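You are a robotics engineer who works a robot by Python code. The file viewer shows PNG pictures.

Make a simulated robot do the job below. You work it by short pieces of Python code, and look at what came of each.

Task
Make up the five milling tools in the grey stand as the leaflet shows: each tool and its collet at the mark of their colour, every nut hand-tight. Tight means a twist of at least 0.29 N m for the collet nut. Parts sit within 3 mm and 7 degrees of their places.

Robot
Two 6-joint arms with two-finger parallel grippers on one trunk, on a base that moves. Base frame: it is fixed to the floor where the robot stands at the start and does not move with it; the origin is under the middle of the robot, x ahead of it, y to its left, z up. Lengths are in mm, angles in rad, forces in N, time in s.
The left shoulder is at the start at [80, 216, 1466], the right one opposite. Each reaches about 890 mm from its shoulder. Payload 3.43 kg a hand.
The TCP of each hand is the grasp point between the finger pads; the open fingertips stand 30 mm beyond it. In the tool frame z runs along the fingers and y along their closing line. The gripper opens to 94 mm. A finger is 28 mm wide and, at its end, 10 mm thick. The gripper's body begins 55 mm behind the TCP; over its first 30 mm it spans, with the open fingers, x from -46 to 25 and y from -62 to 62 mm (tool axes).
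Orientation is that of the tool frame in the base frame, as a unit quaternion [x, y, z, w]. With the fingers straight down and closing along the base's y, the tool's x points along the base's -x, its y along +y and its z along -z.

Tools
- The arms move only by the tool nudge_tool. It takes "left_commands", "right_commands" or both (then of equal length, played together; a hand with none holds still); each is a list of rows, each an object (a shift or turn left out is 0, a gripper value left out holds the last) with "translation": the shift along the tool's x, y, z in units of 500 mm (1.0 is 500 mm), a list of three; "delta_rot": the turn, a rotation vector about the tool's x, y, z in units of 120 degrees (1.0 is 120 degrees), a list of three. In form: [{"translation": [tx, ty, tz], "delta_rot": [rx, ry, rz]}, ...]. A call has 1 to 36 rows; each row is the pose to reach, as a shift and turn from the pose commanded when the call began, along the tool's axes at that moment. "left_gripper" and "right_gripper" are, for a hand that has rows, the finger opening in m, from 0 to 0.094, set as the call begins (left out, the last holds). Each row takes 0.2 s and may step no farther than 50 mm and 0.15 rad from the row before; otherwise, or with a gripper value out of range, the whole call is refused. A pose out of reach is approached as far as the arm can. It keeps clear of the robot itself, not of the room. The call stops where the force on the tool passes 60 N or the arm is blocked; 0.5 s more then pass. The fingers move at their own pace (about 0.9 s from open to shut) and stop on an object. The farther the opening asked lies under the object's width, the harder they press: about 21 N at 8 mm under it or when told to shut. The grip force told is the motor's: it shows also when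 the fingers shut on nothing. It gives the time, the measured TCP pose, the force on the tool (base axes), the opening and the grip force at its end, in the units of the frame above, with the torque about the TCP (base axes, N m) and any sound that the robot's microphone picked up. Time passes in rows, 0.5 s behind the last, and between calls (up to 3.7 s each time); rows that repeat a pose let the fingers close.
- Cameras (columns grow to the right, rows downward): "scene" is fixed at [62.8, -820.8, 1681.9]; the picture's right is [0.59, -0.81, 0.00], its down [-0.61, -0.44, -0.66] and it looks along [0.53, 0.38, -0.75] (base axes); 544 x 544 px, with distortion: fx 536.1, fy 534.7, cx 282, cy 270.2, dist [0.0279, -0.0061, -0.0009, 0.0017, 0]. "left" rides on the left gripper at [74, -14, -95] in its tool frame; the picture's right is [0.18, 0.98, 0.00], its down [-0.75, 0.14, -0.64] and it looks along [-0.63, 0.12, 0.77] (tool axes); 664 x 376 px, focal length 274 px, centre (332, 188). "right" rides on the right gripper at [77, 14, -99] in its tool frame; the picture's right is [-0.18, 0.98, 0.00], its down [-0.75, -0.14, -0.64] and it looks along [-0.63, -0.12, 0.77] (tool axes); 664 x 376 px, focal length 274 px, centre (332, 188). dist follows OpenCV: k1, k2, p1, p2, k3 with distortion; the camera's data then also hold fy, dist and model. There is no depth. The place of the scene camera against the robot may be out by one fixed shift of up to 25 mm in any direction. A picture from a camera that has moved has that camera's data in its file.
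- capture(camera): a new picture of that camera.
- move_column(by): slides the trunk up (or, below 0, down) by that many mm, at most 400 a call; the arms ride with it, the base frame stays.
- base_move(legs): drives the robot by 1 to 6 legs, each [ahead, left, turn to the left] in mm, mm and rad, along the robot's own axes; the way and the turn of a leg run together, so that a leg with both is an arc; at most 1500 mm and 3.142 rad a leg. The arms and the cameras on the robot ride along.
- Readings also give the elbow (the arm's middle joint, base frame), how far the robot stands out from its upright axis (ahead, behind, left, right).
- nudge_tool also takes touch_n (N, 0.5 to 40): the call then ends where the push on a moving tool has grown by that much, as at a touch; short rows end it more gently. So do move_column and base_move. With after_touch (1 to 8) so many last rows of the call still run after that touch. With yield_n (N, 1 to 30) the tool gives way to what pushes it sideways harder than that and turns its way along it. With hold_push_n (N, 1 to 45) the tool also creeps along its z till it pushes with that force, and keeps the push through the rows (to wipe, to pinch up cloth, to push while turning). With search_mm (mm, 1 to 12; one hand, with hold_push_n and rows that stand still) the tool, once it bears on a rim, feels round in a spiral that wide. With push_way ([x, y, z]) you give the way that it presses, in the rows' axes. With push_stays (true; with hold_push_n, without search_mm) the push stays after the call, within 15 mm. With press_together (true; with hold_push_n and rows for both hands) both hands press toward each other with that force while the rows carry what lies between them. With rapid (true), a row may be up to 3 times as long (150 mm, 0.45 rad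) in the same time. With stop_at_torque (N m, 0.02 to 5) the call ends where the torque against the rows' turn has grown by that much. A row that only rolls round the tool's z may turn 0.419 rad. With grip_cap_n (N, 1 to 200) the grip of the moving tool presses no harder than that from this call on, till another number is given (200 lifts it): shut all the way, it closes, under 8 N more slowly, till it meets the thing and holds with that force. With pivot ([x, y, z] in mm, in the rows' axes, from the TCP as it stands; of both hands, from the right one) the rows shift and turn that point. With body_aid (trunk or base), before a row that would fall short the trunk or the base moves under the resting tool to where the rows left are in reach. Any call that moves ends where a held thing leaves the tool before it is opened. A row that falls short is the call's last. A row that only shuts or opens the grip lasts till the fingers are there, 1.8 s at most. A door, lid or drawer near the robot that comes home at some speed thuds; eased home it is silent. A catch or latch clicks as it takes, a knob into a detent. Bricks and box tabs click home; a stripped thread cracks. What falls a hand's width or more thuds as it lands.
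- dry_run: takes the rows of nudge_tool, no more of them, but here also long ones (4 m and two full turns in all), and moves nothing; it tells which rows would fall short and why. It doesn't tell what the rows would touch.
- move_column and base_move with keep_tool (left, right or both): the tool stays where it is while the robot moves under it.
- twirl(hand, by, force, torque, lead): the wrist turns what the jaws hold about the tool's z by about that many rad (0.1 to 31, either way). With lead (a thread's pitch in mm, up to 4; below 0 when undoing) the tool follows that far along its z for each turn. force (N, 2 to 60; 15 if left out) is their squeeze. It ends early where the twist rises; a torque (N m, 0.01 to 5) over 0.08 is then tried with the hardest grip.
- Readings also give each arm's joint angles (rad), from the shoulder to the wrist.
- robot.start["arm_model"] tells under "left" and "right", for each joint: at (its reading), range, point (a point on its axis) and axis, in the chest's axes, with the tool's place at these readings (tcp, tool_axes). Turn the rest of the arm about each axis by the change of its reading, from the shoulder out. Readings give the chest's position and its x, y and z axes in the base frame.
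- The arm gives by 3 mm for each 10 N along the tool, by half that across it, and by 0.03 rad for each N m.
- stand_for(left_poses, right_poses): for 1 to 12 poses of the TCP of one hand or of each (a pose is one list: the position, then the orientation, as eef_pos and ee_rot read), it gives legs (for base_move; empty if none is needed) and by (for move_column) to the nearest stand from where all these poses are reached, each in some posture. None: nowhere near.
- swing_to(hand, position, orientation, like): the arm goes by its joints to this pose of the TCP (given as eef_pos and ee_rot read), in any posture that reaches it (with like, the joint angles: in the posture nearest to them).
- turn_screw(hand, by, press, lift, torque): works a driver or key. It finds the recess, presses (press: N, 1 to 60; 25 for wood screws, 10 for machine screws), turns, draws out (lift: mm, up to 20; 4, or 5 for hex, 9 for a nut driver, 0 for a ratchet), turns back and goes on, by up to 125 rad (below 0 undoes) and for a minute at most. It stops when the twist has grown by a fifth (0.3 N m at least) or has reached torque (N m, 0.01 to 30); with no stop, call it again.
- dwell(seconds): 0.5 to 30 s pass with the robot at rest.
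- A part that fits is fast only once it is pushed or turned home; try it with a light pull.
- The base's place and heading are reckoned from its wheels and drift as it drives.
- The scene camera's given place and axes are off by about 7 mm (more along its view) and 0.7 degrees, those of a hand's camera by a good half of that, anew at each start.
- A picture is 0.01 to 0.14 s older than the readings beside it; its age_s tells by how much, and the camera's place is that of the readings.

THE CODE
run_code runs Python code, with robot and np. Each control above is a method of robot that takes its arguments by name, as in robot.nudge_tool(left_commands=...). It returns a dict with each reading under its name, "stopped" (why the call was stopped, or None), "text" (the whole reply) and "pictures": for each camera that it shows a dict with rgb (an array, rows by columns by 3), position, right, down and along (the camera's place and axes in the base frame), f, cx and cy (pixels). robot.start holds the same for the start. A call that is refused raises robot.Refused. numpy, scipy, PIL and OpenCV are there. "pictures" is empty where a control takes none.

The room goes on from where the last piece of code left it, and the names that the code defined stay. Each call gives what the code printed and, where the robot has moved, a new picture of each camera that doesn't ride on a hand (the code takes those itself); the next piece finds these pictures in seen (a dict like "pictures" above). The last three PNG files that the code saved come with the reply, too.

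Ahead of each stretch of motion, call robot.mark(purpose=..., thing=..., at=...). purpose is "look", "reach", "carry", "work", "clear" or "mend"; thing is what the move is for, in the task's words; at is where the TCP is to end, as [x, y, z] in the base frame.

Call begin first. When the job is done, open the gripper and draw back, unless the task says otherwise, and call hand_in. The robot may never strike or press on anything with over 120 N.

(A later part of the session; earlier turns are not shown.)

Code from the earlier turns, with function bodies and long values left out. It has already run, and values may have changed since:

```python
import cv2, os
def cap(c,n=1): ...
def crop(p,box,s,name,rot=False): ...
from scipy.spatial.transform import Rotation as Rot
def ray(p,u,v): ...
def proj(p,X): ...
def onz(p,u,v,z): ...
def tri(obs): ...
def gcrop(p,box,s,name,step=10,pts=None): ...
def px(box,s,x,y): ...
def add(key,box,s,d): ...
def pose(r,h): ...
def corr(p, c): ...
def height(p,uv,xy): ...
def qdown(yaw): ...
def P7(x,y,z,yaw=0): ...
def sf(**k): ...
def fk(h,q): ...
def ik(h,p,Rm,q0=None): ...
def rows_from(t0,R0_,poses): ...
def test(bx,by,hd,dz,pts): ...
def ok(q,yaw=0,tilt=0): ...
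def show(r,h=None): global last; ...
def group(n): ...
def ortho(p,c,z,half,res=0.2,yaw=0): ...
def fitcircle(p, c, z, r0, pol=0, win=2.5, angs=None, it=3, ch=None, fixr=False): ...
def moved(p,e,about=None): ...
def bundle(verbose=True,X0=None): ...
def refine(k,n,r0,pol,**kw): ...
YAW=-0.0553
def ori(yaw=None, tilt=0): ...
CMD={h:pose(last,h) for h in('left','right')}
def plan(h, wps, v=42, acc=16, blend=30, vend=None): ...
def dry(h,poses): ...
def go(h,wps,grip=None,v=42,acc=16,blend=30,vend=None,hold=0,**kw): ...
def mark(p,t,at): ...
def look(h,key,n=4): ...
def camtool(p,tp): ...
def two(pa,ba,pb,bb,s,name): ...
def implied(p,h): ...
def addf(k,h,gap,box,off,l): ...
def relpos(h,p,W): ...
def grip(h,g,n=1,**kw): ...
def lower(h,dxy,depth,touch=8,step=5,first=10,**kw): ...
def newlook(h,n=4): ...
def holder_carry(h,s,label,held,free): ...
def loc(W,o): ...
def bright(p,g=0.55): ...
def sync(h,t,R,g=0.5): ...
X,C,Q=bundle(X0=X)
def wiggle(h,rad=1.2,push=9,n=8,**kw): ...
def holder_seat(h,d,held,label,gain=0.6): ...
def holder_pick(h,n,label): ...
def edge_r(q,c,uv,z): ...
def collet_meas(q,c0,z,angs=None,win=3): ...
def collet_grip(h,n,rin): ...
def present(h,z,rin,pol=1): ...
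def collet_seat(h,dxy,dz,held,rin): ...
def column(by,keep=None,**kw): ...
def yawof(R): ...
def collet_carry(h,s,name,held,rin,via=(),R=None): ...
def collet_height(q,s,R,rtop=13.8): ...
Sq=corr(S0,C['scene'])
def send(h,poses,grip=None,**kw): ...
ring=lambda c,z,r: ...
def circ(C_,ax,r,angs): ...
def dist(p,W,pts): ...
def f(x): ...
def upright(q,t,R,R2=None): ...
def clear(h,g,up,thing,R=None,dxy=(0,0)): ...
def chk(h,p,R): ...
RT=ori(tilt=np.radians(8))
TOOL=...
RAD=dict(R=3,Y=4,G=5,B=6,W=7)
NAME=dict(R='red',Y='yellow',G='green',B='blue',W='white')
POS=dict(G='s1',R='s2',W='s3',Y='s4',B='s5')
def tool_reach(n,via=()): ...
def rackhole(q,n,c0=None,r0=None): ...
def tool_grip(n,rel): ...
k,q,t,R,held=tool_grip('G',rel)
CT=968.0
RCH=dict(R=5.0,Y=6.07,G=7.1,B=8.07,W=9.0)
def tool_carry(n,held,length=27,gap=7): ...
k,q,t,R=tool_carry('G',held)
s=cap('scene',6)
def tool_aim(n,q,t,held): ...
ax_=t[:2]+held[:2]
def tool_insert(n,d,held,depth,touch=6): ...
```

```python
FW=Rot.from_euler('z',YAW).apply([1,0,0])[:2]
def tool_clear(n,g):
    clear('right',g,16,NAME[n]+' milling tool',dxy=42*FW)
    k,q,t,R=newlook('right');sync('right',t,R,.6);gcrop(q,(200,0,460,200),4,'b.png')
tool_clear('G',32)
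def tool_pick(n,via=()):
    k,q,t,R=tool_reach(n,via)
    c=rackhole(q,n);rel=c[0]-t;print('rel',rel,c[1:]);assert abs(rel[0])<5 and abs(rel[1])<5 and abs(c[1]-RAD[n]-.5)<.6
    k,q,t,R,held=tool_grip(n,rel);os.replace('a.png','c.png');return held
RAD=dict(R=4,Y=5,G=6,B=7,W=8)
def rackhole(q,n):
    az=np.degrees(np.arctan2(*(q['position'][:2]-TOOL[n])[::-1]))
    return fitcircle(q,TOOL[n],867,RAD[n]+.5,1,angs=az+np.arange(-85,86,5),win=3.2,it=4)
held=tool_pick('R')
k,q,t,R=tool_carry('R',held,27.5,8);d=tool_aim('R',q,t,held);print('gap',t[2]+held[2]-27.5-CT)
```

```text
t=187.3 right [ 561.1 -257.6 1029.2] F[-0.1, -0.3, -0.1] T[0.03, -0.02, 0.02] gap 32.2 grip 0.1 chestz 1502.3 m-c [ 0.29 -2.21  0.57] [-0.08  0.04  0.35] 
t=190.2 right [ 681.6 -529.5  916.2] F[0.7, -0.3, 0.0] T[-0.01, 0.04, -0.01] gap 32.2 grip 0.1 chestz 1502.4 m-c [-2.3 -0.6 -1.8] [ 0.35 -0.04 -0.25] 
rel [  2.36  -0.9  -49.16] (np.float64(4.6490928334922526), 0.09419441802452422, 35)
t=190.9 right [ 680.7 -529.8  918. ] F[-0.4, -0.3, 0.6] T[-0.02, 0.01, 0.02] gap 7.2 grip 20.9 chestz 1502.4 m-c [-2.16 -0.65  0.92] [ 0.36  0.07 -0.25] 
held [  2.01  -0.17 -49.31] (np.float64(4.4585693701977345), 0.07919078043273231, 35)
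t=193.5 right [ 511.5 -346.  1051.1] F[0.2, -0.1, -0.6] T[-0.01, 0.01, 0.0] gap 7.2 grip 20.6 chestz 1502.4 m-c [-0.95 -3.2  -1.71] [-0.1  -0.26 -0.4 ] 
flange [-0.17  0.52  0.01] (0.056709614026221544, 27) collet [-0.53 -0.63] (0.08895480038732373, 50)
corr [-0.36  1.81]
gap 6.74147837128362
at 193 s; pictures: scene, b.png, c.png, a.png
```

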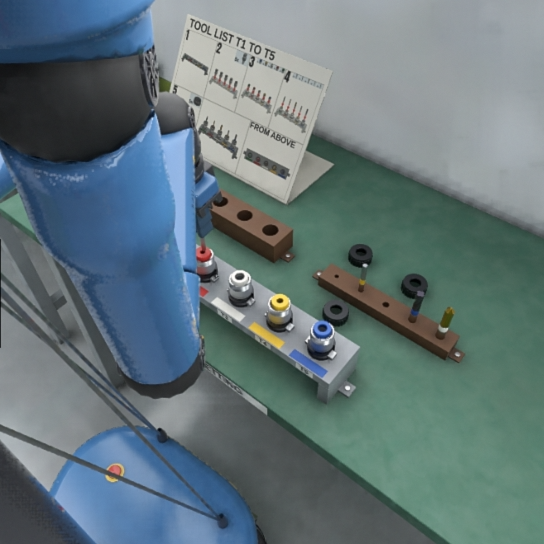

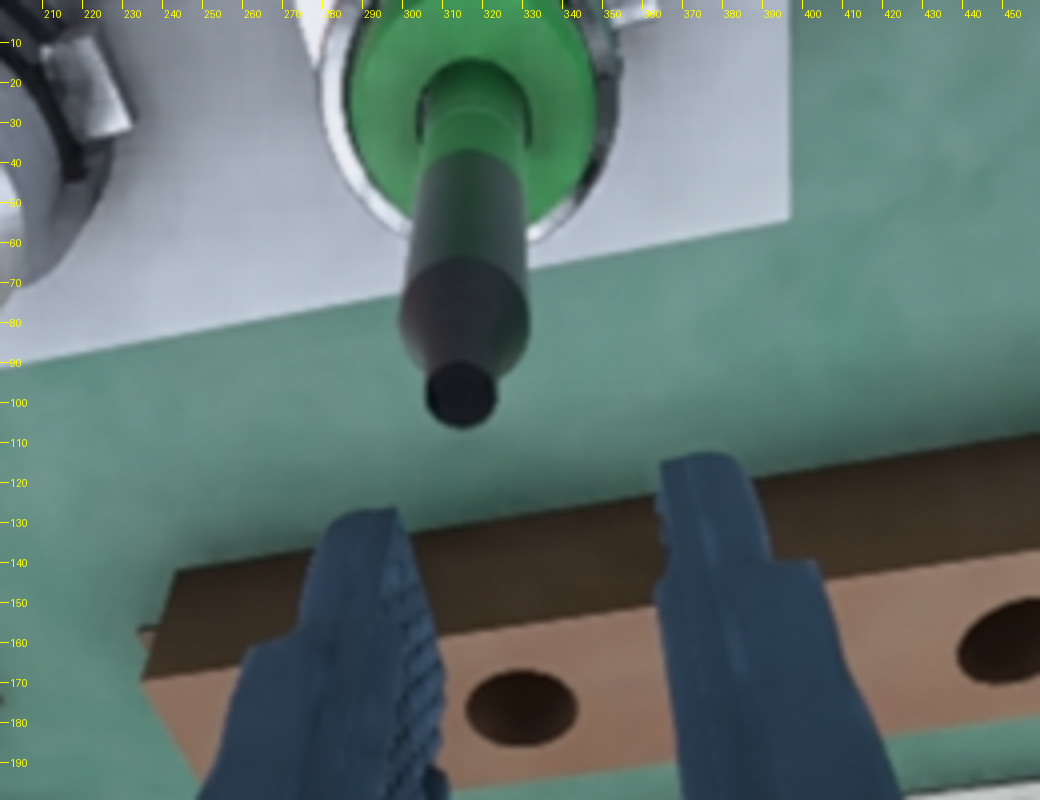

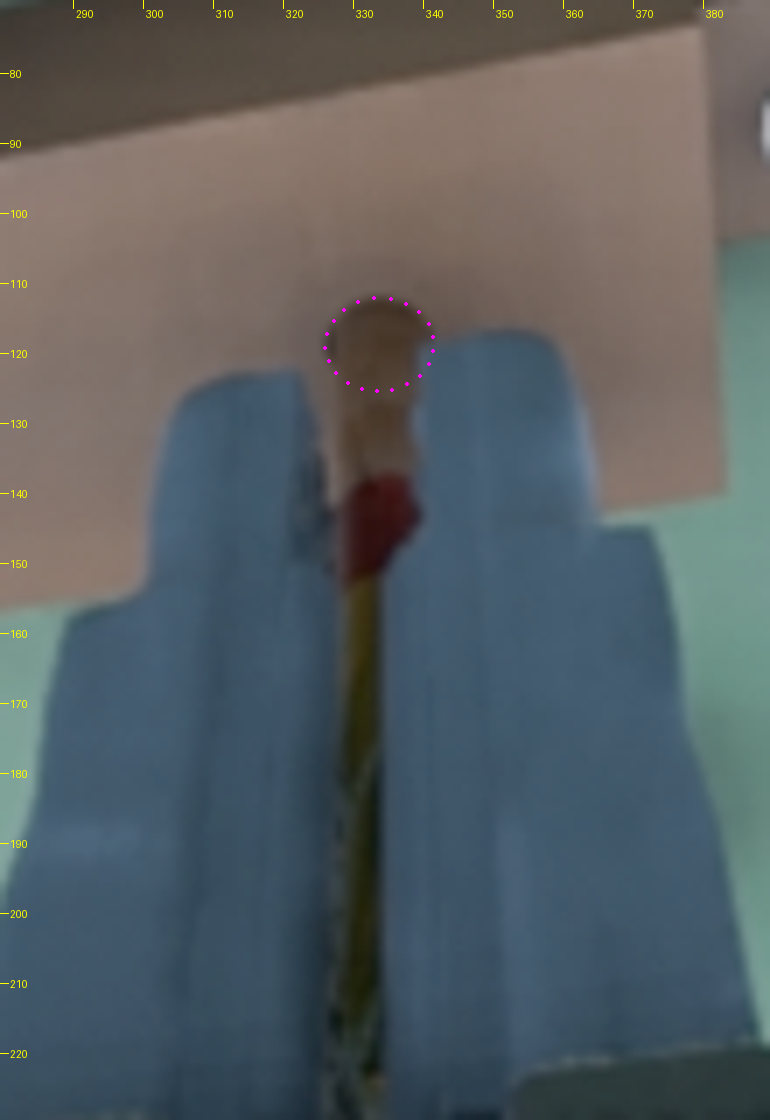

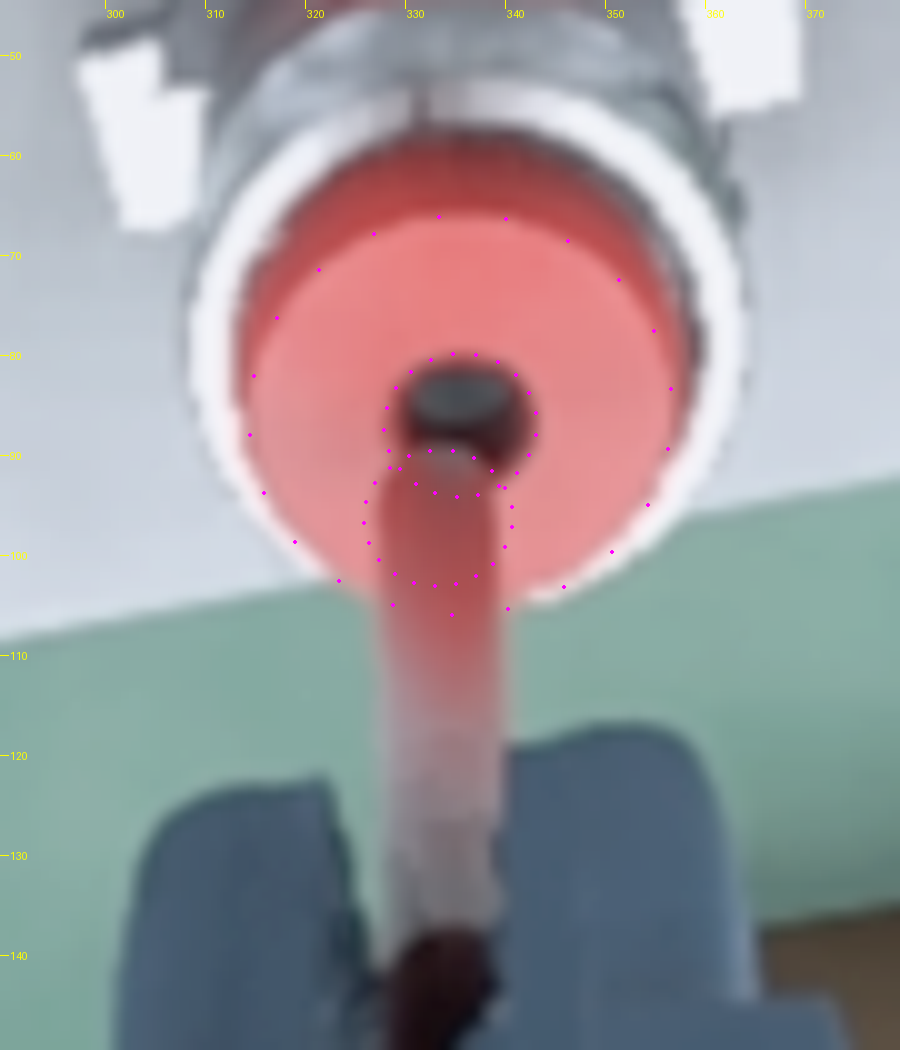

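```python
ins=tool_insert('R',(-0.8,1.6),held,6.7+42)
```

```text
t=196.7 right [ 511.3 -342.6 1009.5] F[-0.6, 0.0, 1.1] T[0.0, -0.01, -0.04] gap 7.2 grip 21.3 chestz 1502.3 m-c [-0.21 -0.62  0.  ] [-0.13  0.09  0.17] stopped in row 13 (right hand): the force on the tool changed by as much as was asked; the commanded pose now lies on the row's line, as far along as the tool got
inserted 34.57063819647112
at 197 s; pictures: scene, a.png
```

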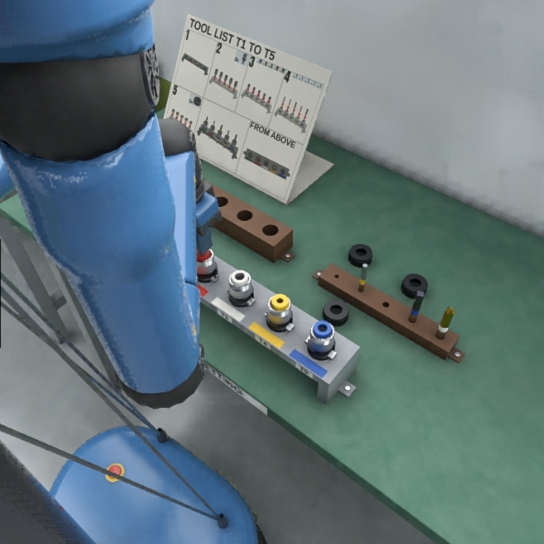

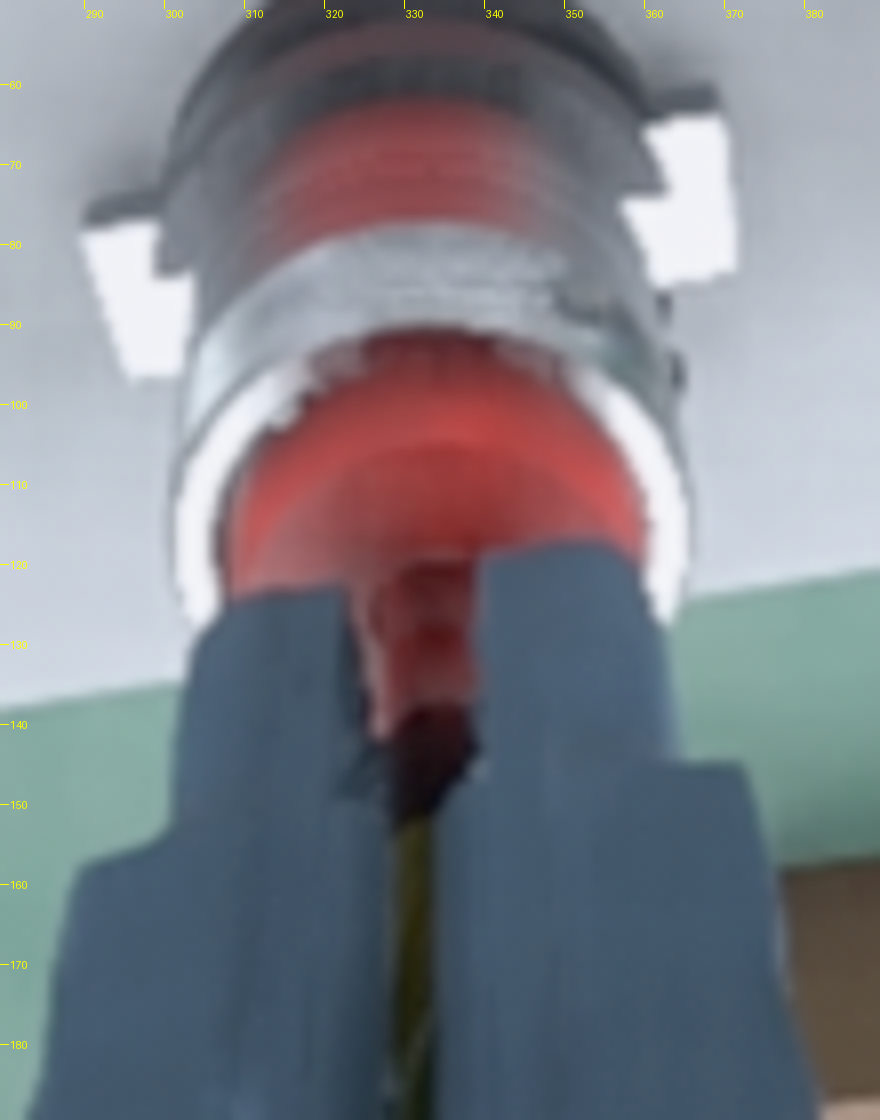

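```python
tool_clear('R',32)
held=tool_pick('W')
k,q,t,R=tool_carry('W',held,27.5,8);d=tool_aim('W',q,t,held);gap=t[2]+held[2]-27.5-CT;print('gap',gap)
```

```text
t=198.3 right [ 554.1 -346.3 1027.4] F[0.4, 0.3, 0.2] T[-0.03, 0.01, -0.01] gap 32.5 grip 0.0 chestz 1502.3 m-c [ 0.45 -2.38  1.46] [-0.12  0.22  0.1 ] 
t=201.7 right [ 668.4 -754.1  919. ] F[0.2, 0.2, 0.2] T[-0.01, -0.02, 0.01] gap 40.3 grip 0.0 chestz 1502.4 m-c [-2.2 -1.1  1. ] [-0.03  0.08  0.29] 
rel [  1.09   0.58 -51.37] (np.float64(8.382074531602559), 0.08914514154915665, 35)
t=202.5 right [ 670.  -753.7  918.4] F[-0.5, -1.1, 0.2] T[-0.08, 0.0, 0.0] gap 15.8 grip 21.3 chestz 1502.4 m-c [-0.14 -1.19  0.22] [-0.02  0.08  0.18] 
held [  0.59  -0.75 -50.73] (np.float64(8.241827968865396), 0.0953874923066893, 34)
t=205.9 right [ 508.9 -429.5 1052.1] F[-0.3, 0.2, -2.3] T[-0.04, 0.02, 0.0] gap 15.8 grip 21.2 chestz 1502.3 m-c [ 0.27  0.47 -2.13] [-0.1  -0.03 -0.4 ] 
flange [ 0.81 -0.82  0.  ] (0.05065100978129067, 27) collet [-1.28 -0.52] (0.09819531749516308, 38)
corr [-1.59 -4.19]
gap 7.612686020031447
at 206 s; pictures: scene, b.png, c.png, a.png
```

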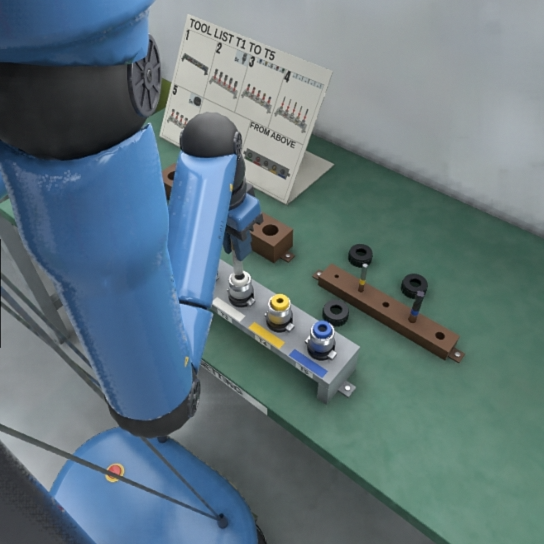

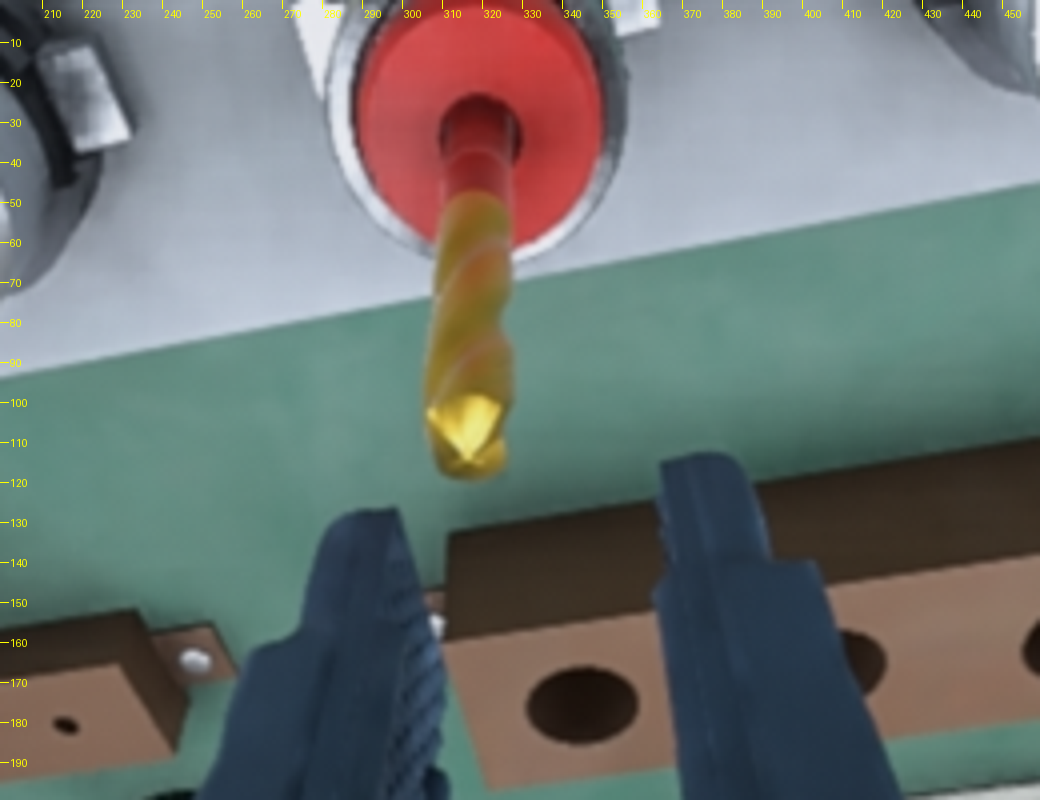

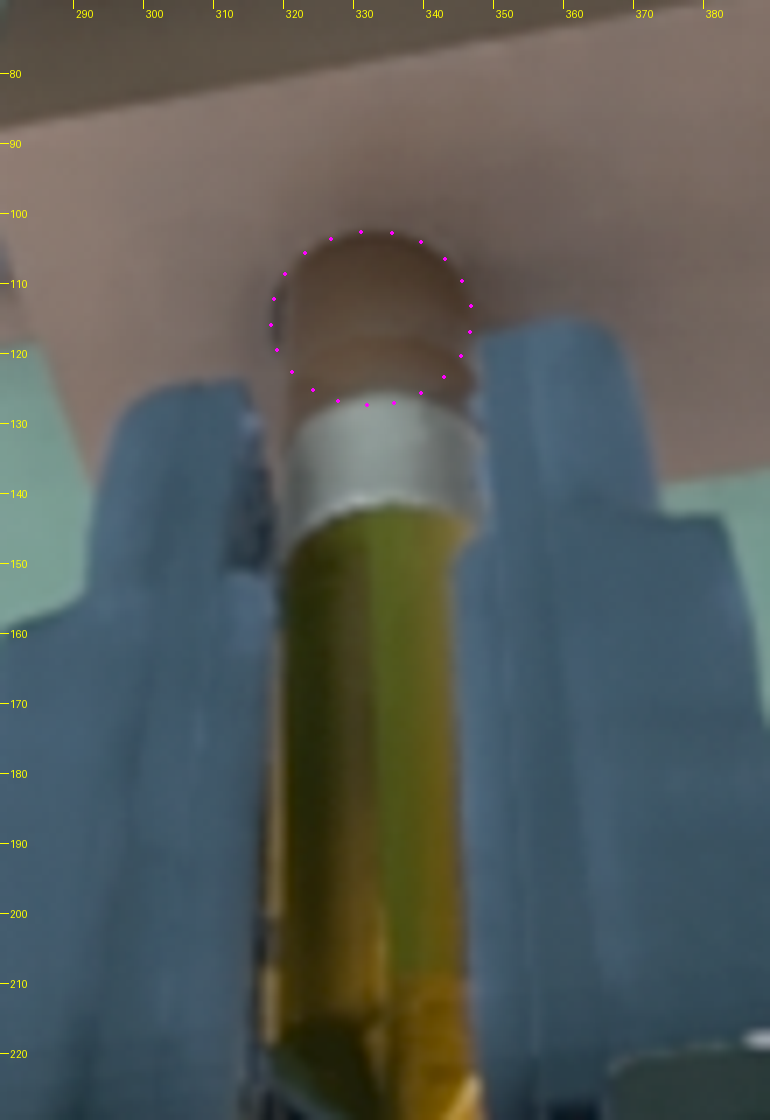

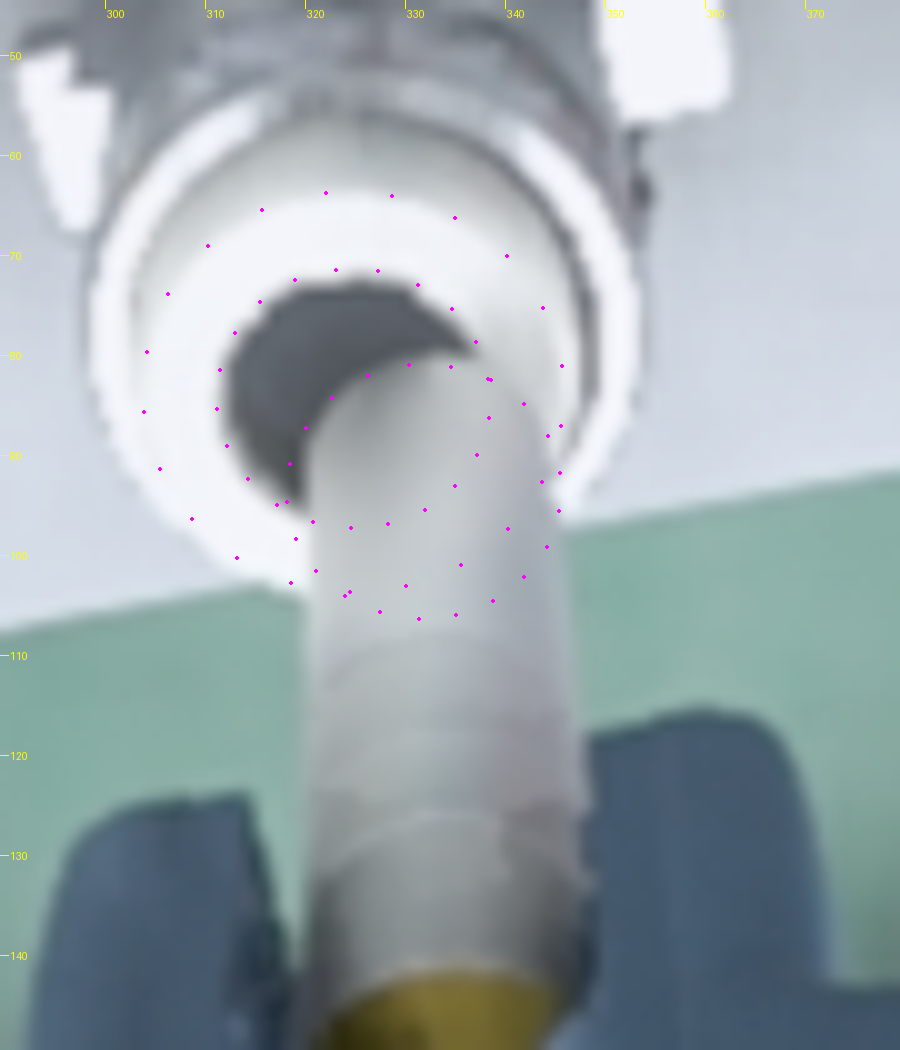

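```python
ins=tool_insert('W',(-1.8,-4.6),held,gap+42)
```

```text
t=209.1 right [ 508.7 -433.1 1013.1] F[-0.1, 1.1, -1.3] T[-0.02, 0.01, -0.02] gap 15.8 grip 21.3 chestz 1501.6 m-c [1.42 0.33 0.  ] [0.1  0.19 0.19] stopped in row 13 (right hand): the force on the tool changed by as much as was asked; the commanded pose now lies on the row's line, as far along as the tool got
inserted 33.796484766550066
at 209 s; pictures: scene, a.png
```

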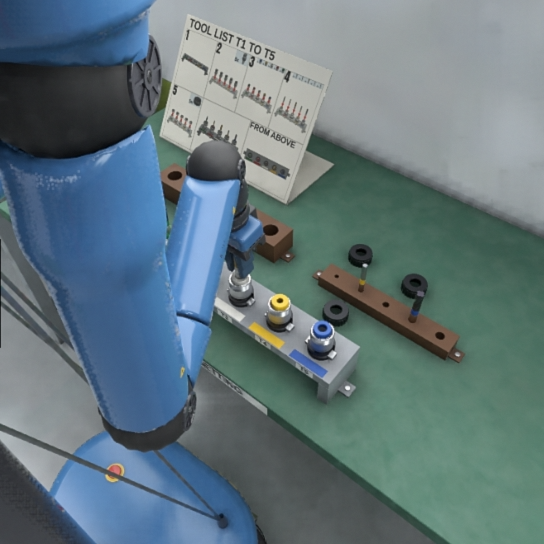

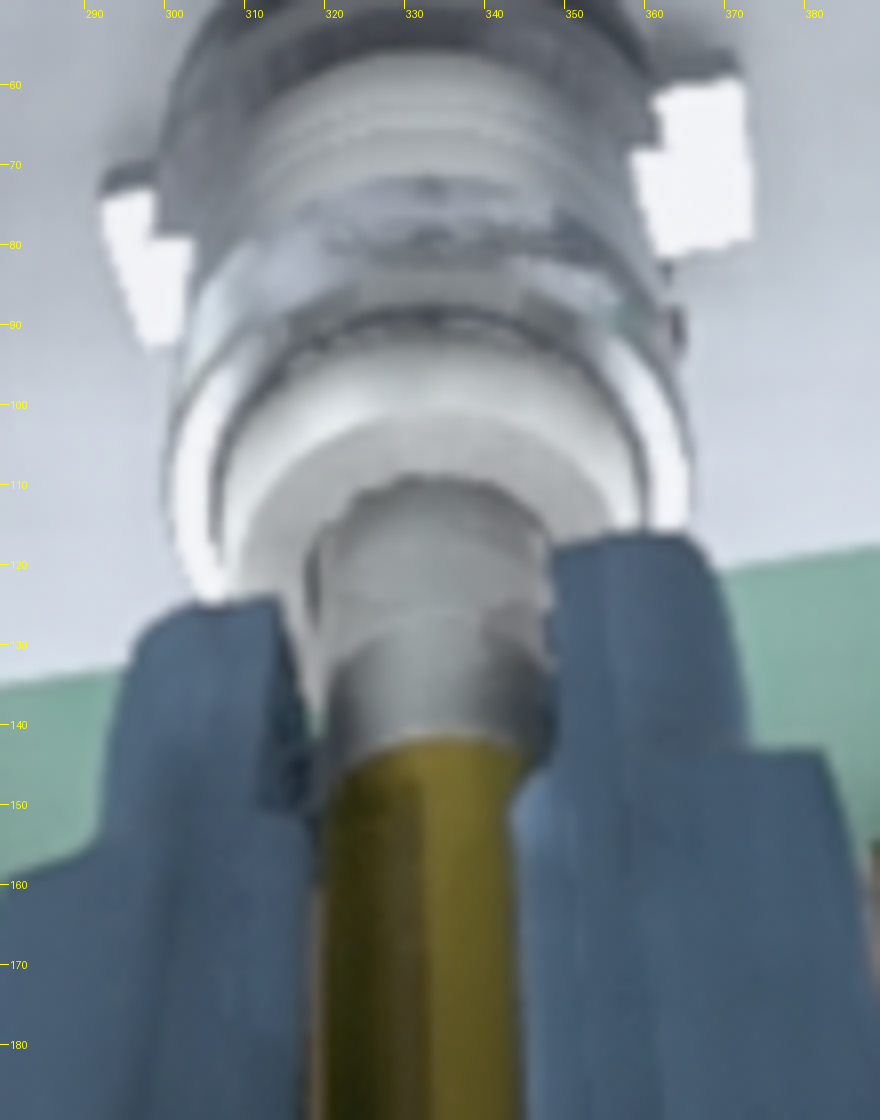

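```python
tool_clear('W',38)
held=tool_pick('Y')
k,q,t,R=tool_carry('Y',held,27.5,8);d=tool_aim('Y',q,t,held);gap=t[2]+held[2]-27.5-CT;print('gap',gap)
```

```text
t=210.8 right [ 549.8 -435.1 1029.2] F[-0.1, -0.3, 0.3] T[0.0, 0.04, -0.03] gap 37.5 grip 0.0 chestz 1500.4 m-c [0.21 0.03 0.5 ] [0.01 0.27 0.03] 
t=213.1 right [ 680.1 -585.5  917.3] F[-0.2, 0.0, 0.2] T[-0.01, 0.02, 0.0] gap 33.8 grip 0.0 chestz 1500.4 m-c [-0.6 -0.5 -0.7] [-0.02  0.2   0.29] 
rel [ -0.57  -0.07 -50.59] (np.float64(5.521187050106095), 0.06950236830614287, 35)
t=213.8 right [ 680.4 -585.5  917. ] F[0.0, 0.4, -0.2] T[-0.01, 0.0, 0.01] gap 9.4 grip 20.5 chestz 1500.3 m-c [ 0.34 -0.67 -0.8 ] [ 0.01  0.08 -0.28] 
held [ -0.19  -0.26 -50.15] (np.float64(5.581213472064454), 0.015833941163709397, 35)
t=216.4 right [ 501.  -516.9 1054. ] F[0.2, 0.5, -0.1] T[0.01, 0.02, -0.01] gap 9.4 grip 20.7 chestz 1500.4 m-c [-3.58  1.32  0.35] [ 0.01  0.08 -0.28] 
flange [ 0.07 -0.19 -0.01] (0.04345329646622886, 27) collet [-0.25 -0.67] (0.09592548092474296, 47)
corr [ 3.1  -2.01]
gap 7.089769087730247
at 216 s; pictures: scene, b.png, c.png, a.png
```

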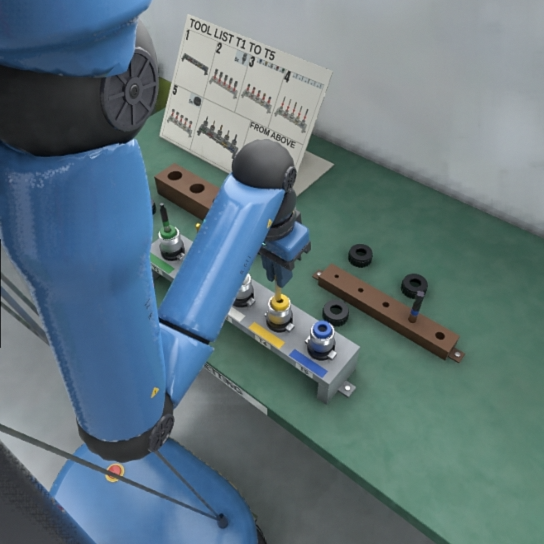

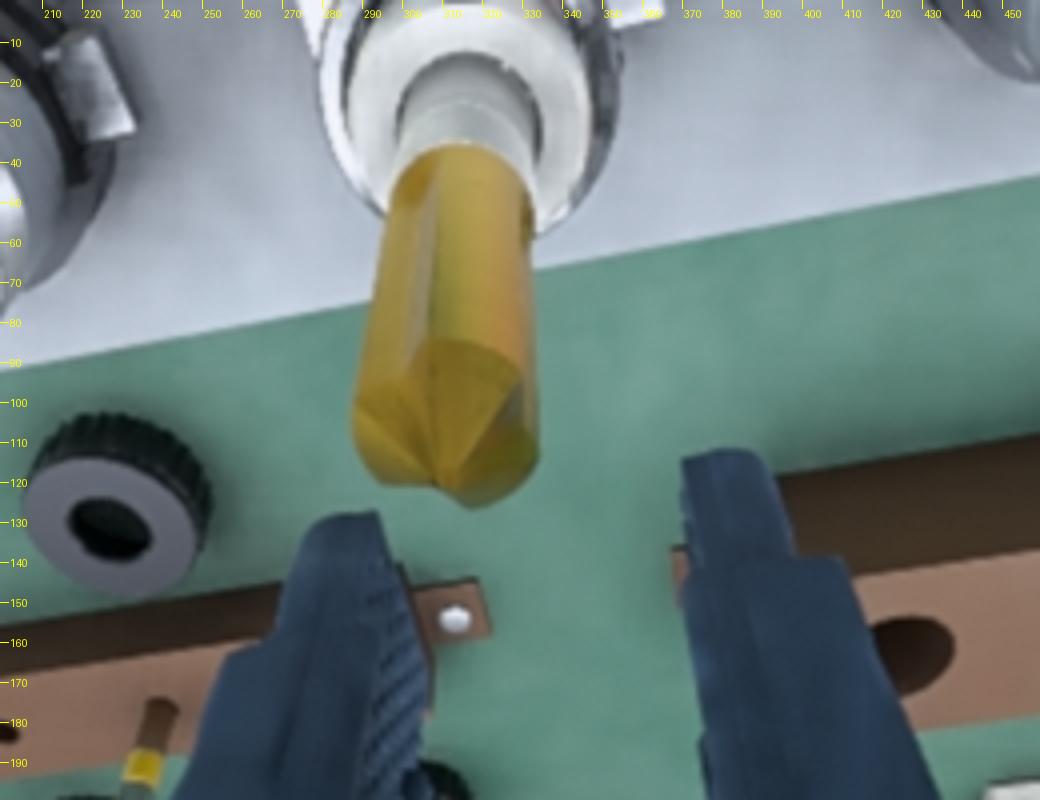

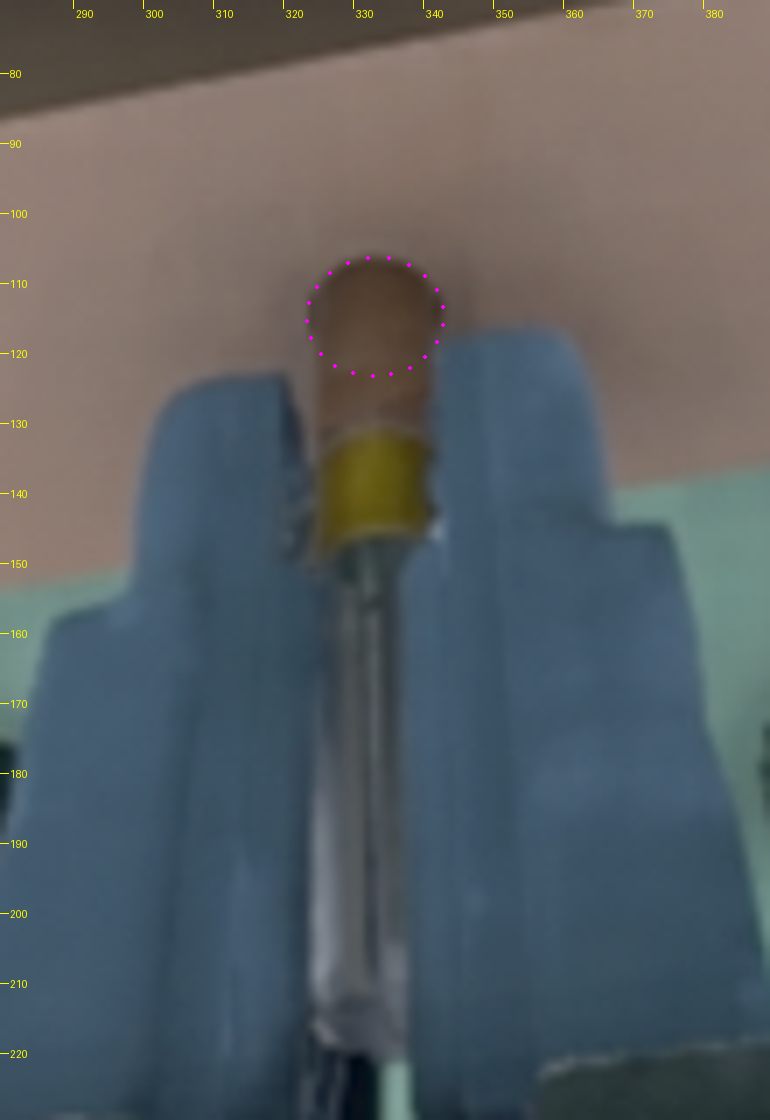

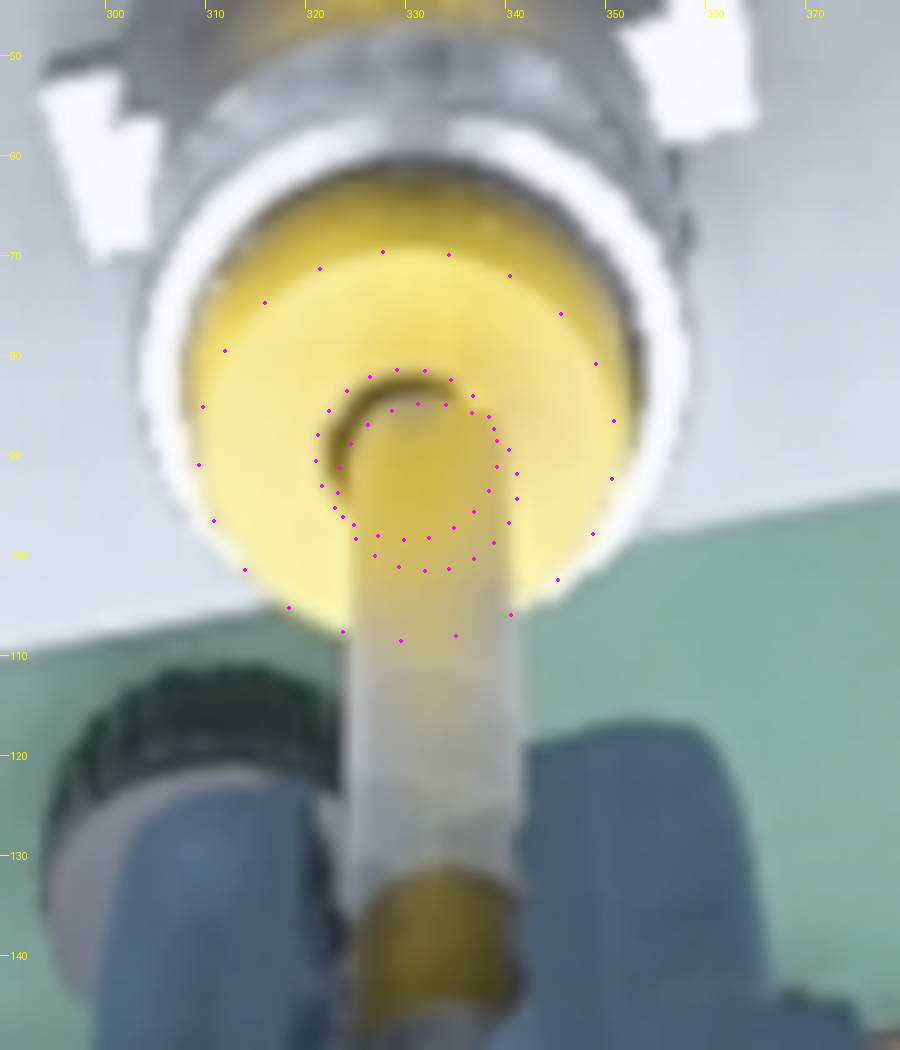

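```python
ins=tool_insert('Y',(2.6,-2.0),held,gap+42)
```

```text
t=219.6 right [ 506.3 -521.2 1010.3] F[-1.9, 0.6, -0.2] T[-0.02, 0.13, -0.02] gap 9.4 grip 21.5 chestz 1502.2 m-c [ 0.43 -1.45  0.  ] [ 0.08 -0.03  0.42] stopped in row 13 (right hand): the force on the tool changed by as much as was asked; the commanded pose now lies on the row's line, as far along as the tool got
inserted 34.853936215993826
at 220 s; pictures: scene, a.png
```

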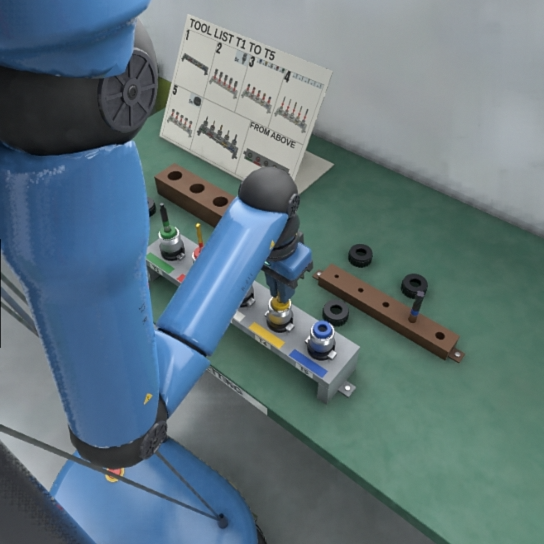

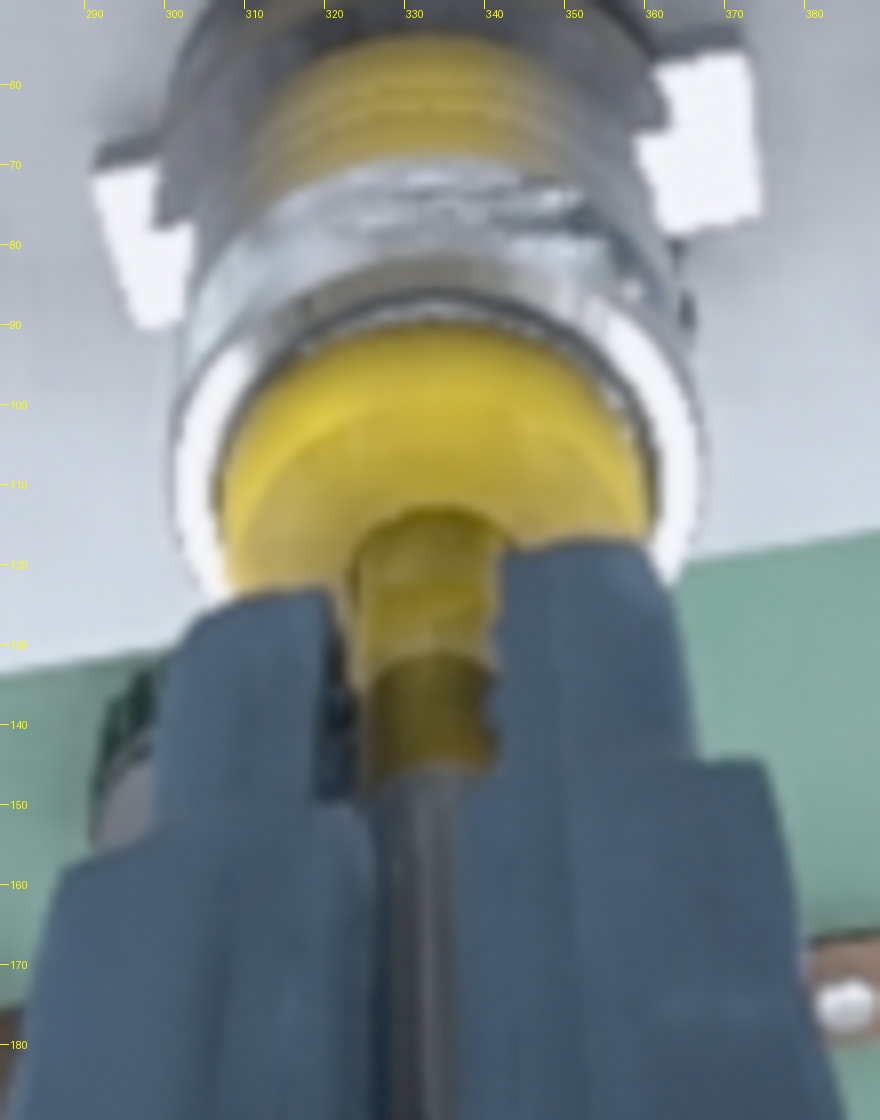

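```python
tool_clear('Y',34)
held=tool_pick('B')
k,q,t,R=tool_carry('B',held,27.5,8);d=tool_aim('B',q,t,held);gap=t[2]+held[2]-27.5-CT;print('gap',gap)
```

```text
t=221.3 right [ 547.6 -523.7 1027.9] F[-0.1, -0.9, 0.1] T[-0.01, 0.0, 0.01] gap 34.2 grip 0.0 chestz 1501.1 m-c [-0.31 -1.5   1.3 ] [0.04 0.07 0.36] 
t=223.7 right [ 675.1 -702.   915.8] F[0.8, 0.2, 0.1] T[0.03, -0.04, -0.01] gap 38.4 grip 0.0 chestz 1501.1 m-c [ 1.  -5.  -2.2] [-0.12 -0.14 -0.17] 
rel [ -1.05   3.86 -50.07] (np.float64(7.624338045311349), 0.09469618373553512, 35)
t=224.5 right [ 675.2 -696.7  916.9] F[-0.5, -1.1, 0.0] T[-0.03, 0.03, -0.01] gap 13.5 grip 21.0 chestz 1501.3 m-c [ 0.54 -2.51 -0.64] [-0.23 -0.14 -0.18] 
held [ -1.74  -0.89 -50.76] (np.float64(7.334117401143987), 0.08150275823661879, 33)
t=227.1 right [ 498.9 -606.7 1054.4] F[0.1, -0.2, -1.9] T[-0.02, 0.02, 0.0] gap 13.4 grip 21.3 chestz 1501.3 m-c [-2.23 -1.4   0.14] [-0.02 -0.03  0.18] 
flange [ 1.13 -0.28  0.03] (0.06806251595562074, 27) collet [-0.46  1.21] (0.10092822940681678, 47)
corr [2.02 0.12]
gap 8.175564388767611
at 227 s; pictures: scene, b.png, c.png, a.png
```

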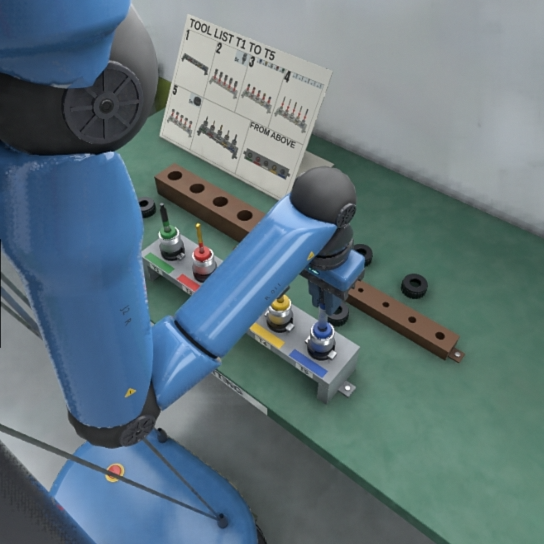

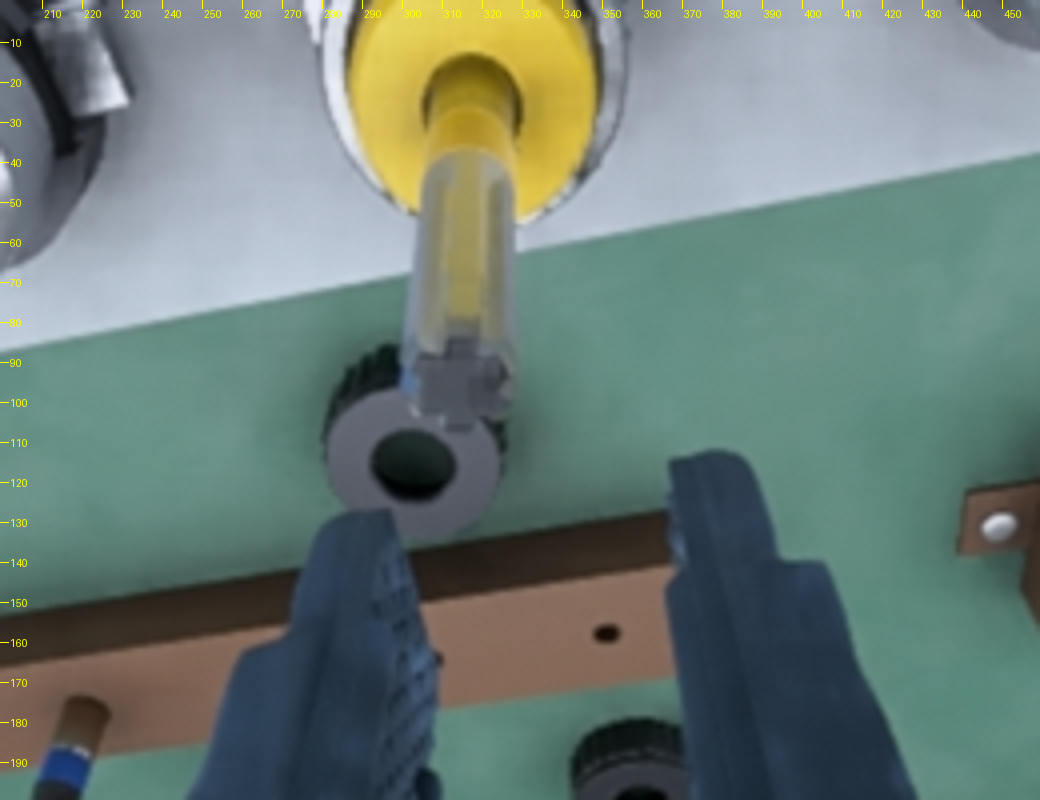

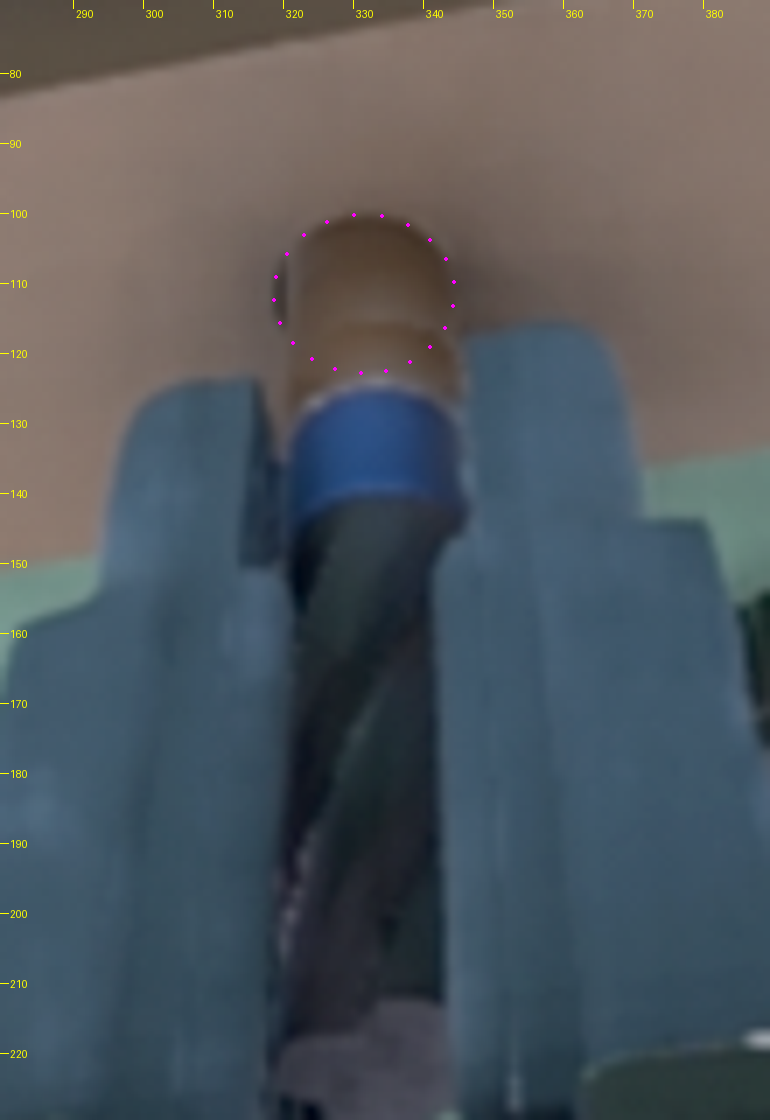

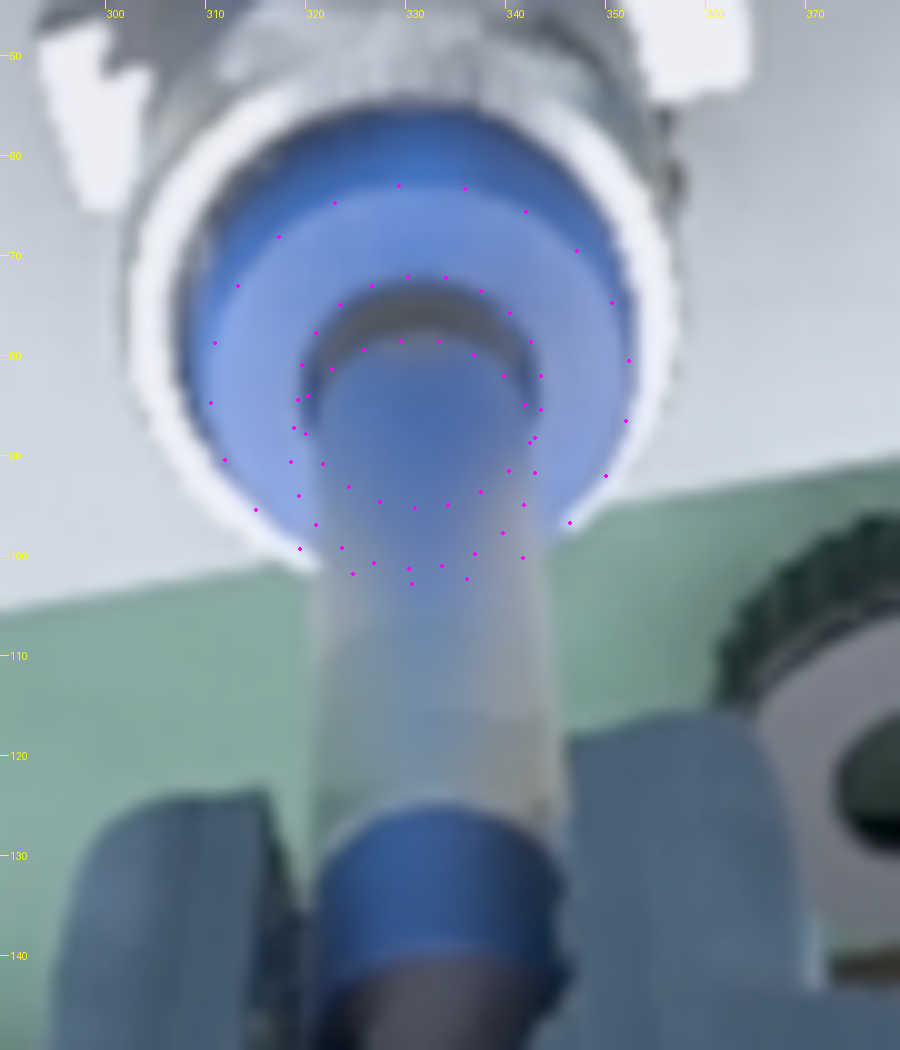

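```python
ins=tool_insert('B',(1.7,-0.6),held,gap+42);assert ins>32
tool_clear('B',38)
k,q,t,R=newlook('right');gcrop(q,(0,0,664,376),2,'b.png',50)
s=cap('scene',6);gcrop(s,(140,190,380,400),5,'c.png',pts=proj(Sq,np.array([X[n] for n in ['nA','nC','nD']])))
for n in ['nC','nD','nE']: print(n,fitcircle(corr(s,C['scene']),X[n],859.8,11,1,win=3.5)[0]-X[n])
```

```text
t=230.3 right [ 499.9 -606.6 1010.9] F[0.1, 0.4, -0.6] T[0.01, 0.0, 0.02] gap 13.4 grip 21.2 chestz 1501.5 m-c [-2.39 -1.02  0.  ] [-0.02 -0.03  0.18] stopped in row 13 (right hand): the force on the tool changed by as much as was asked; the commanded pose now lies on the row's line, as far along as the tool got
inserted 34.82624998111794
t=232.0 right [ 542.1 -607.4 1027.9] F[-0.5, 0.3, -0.1] T[-0.02, 0.03, -0.01] gap 37.5 grip 0.1 chestz 1501.6 m-c [-1.27  0.32  0.68] [ 0.01 -0.02  0.11] 
nC [-0.13  0.14  0.02]
nD [ 1.99 -1.61  0.03]
nE [-0.35 -0.19  0.04]
at 232 s; pictures: scene, a.png, b.png, c.png
```

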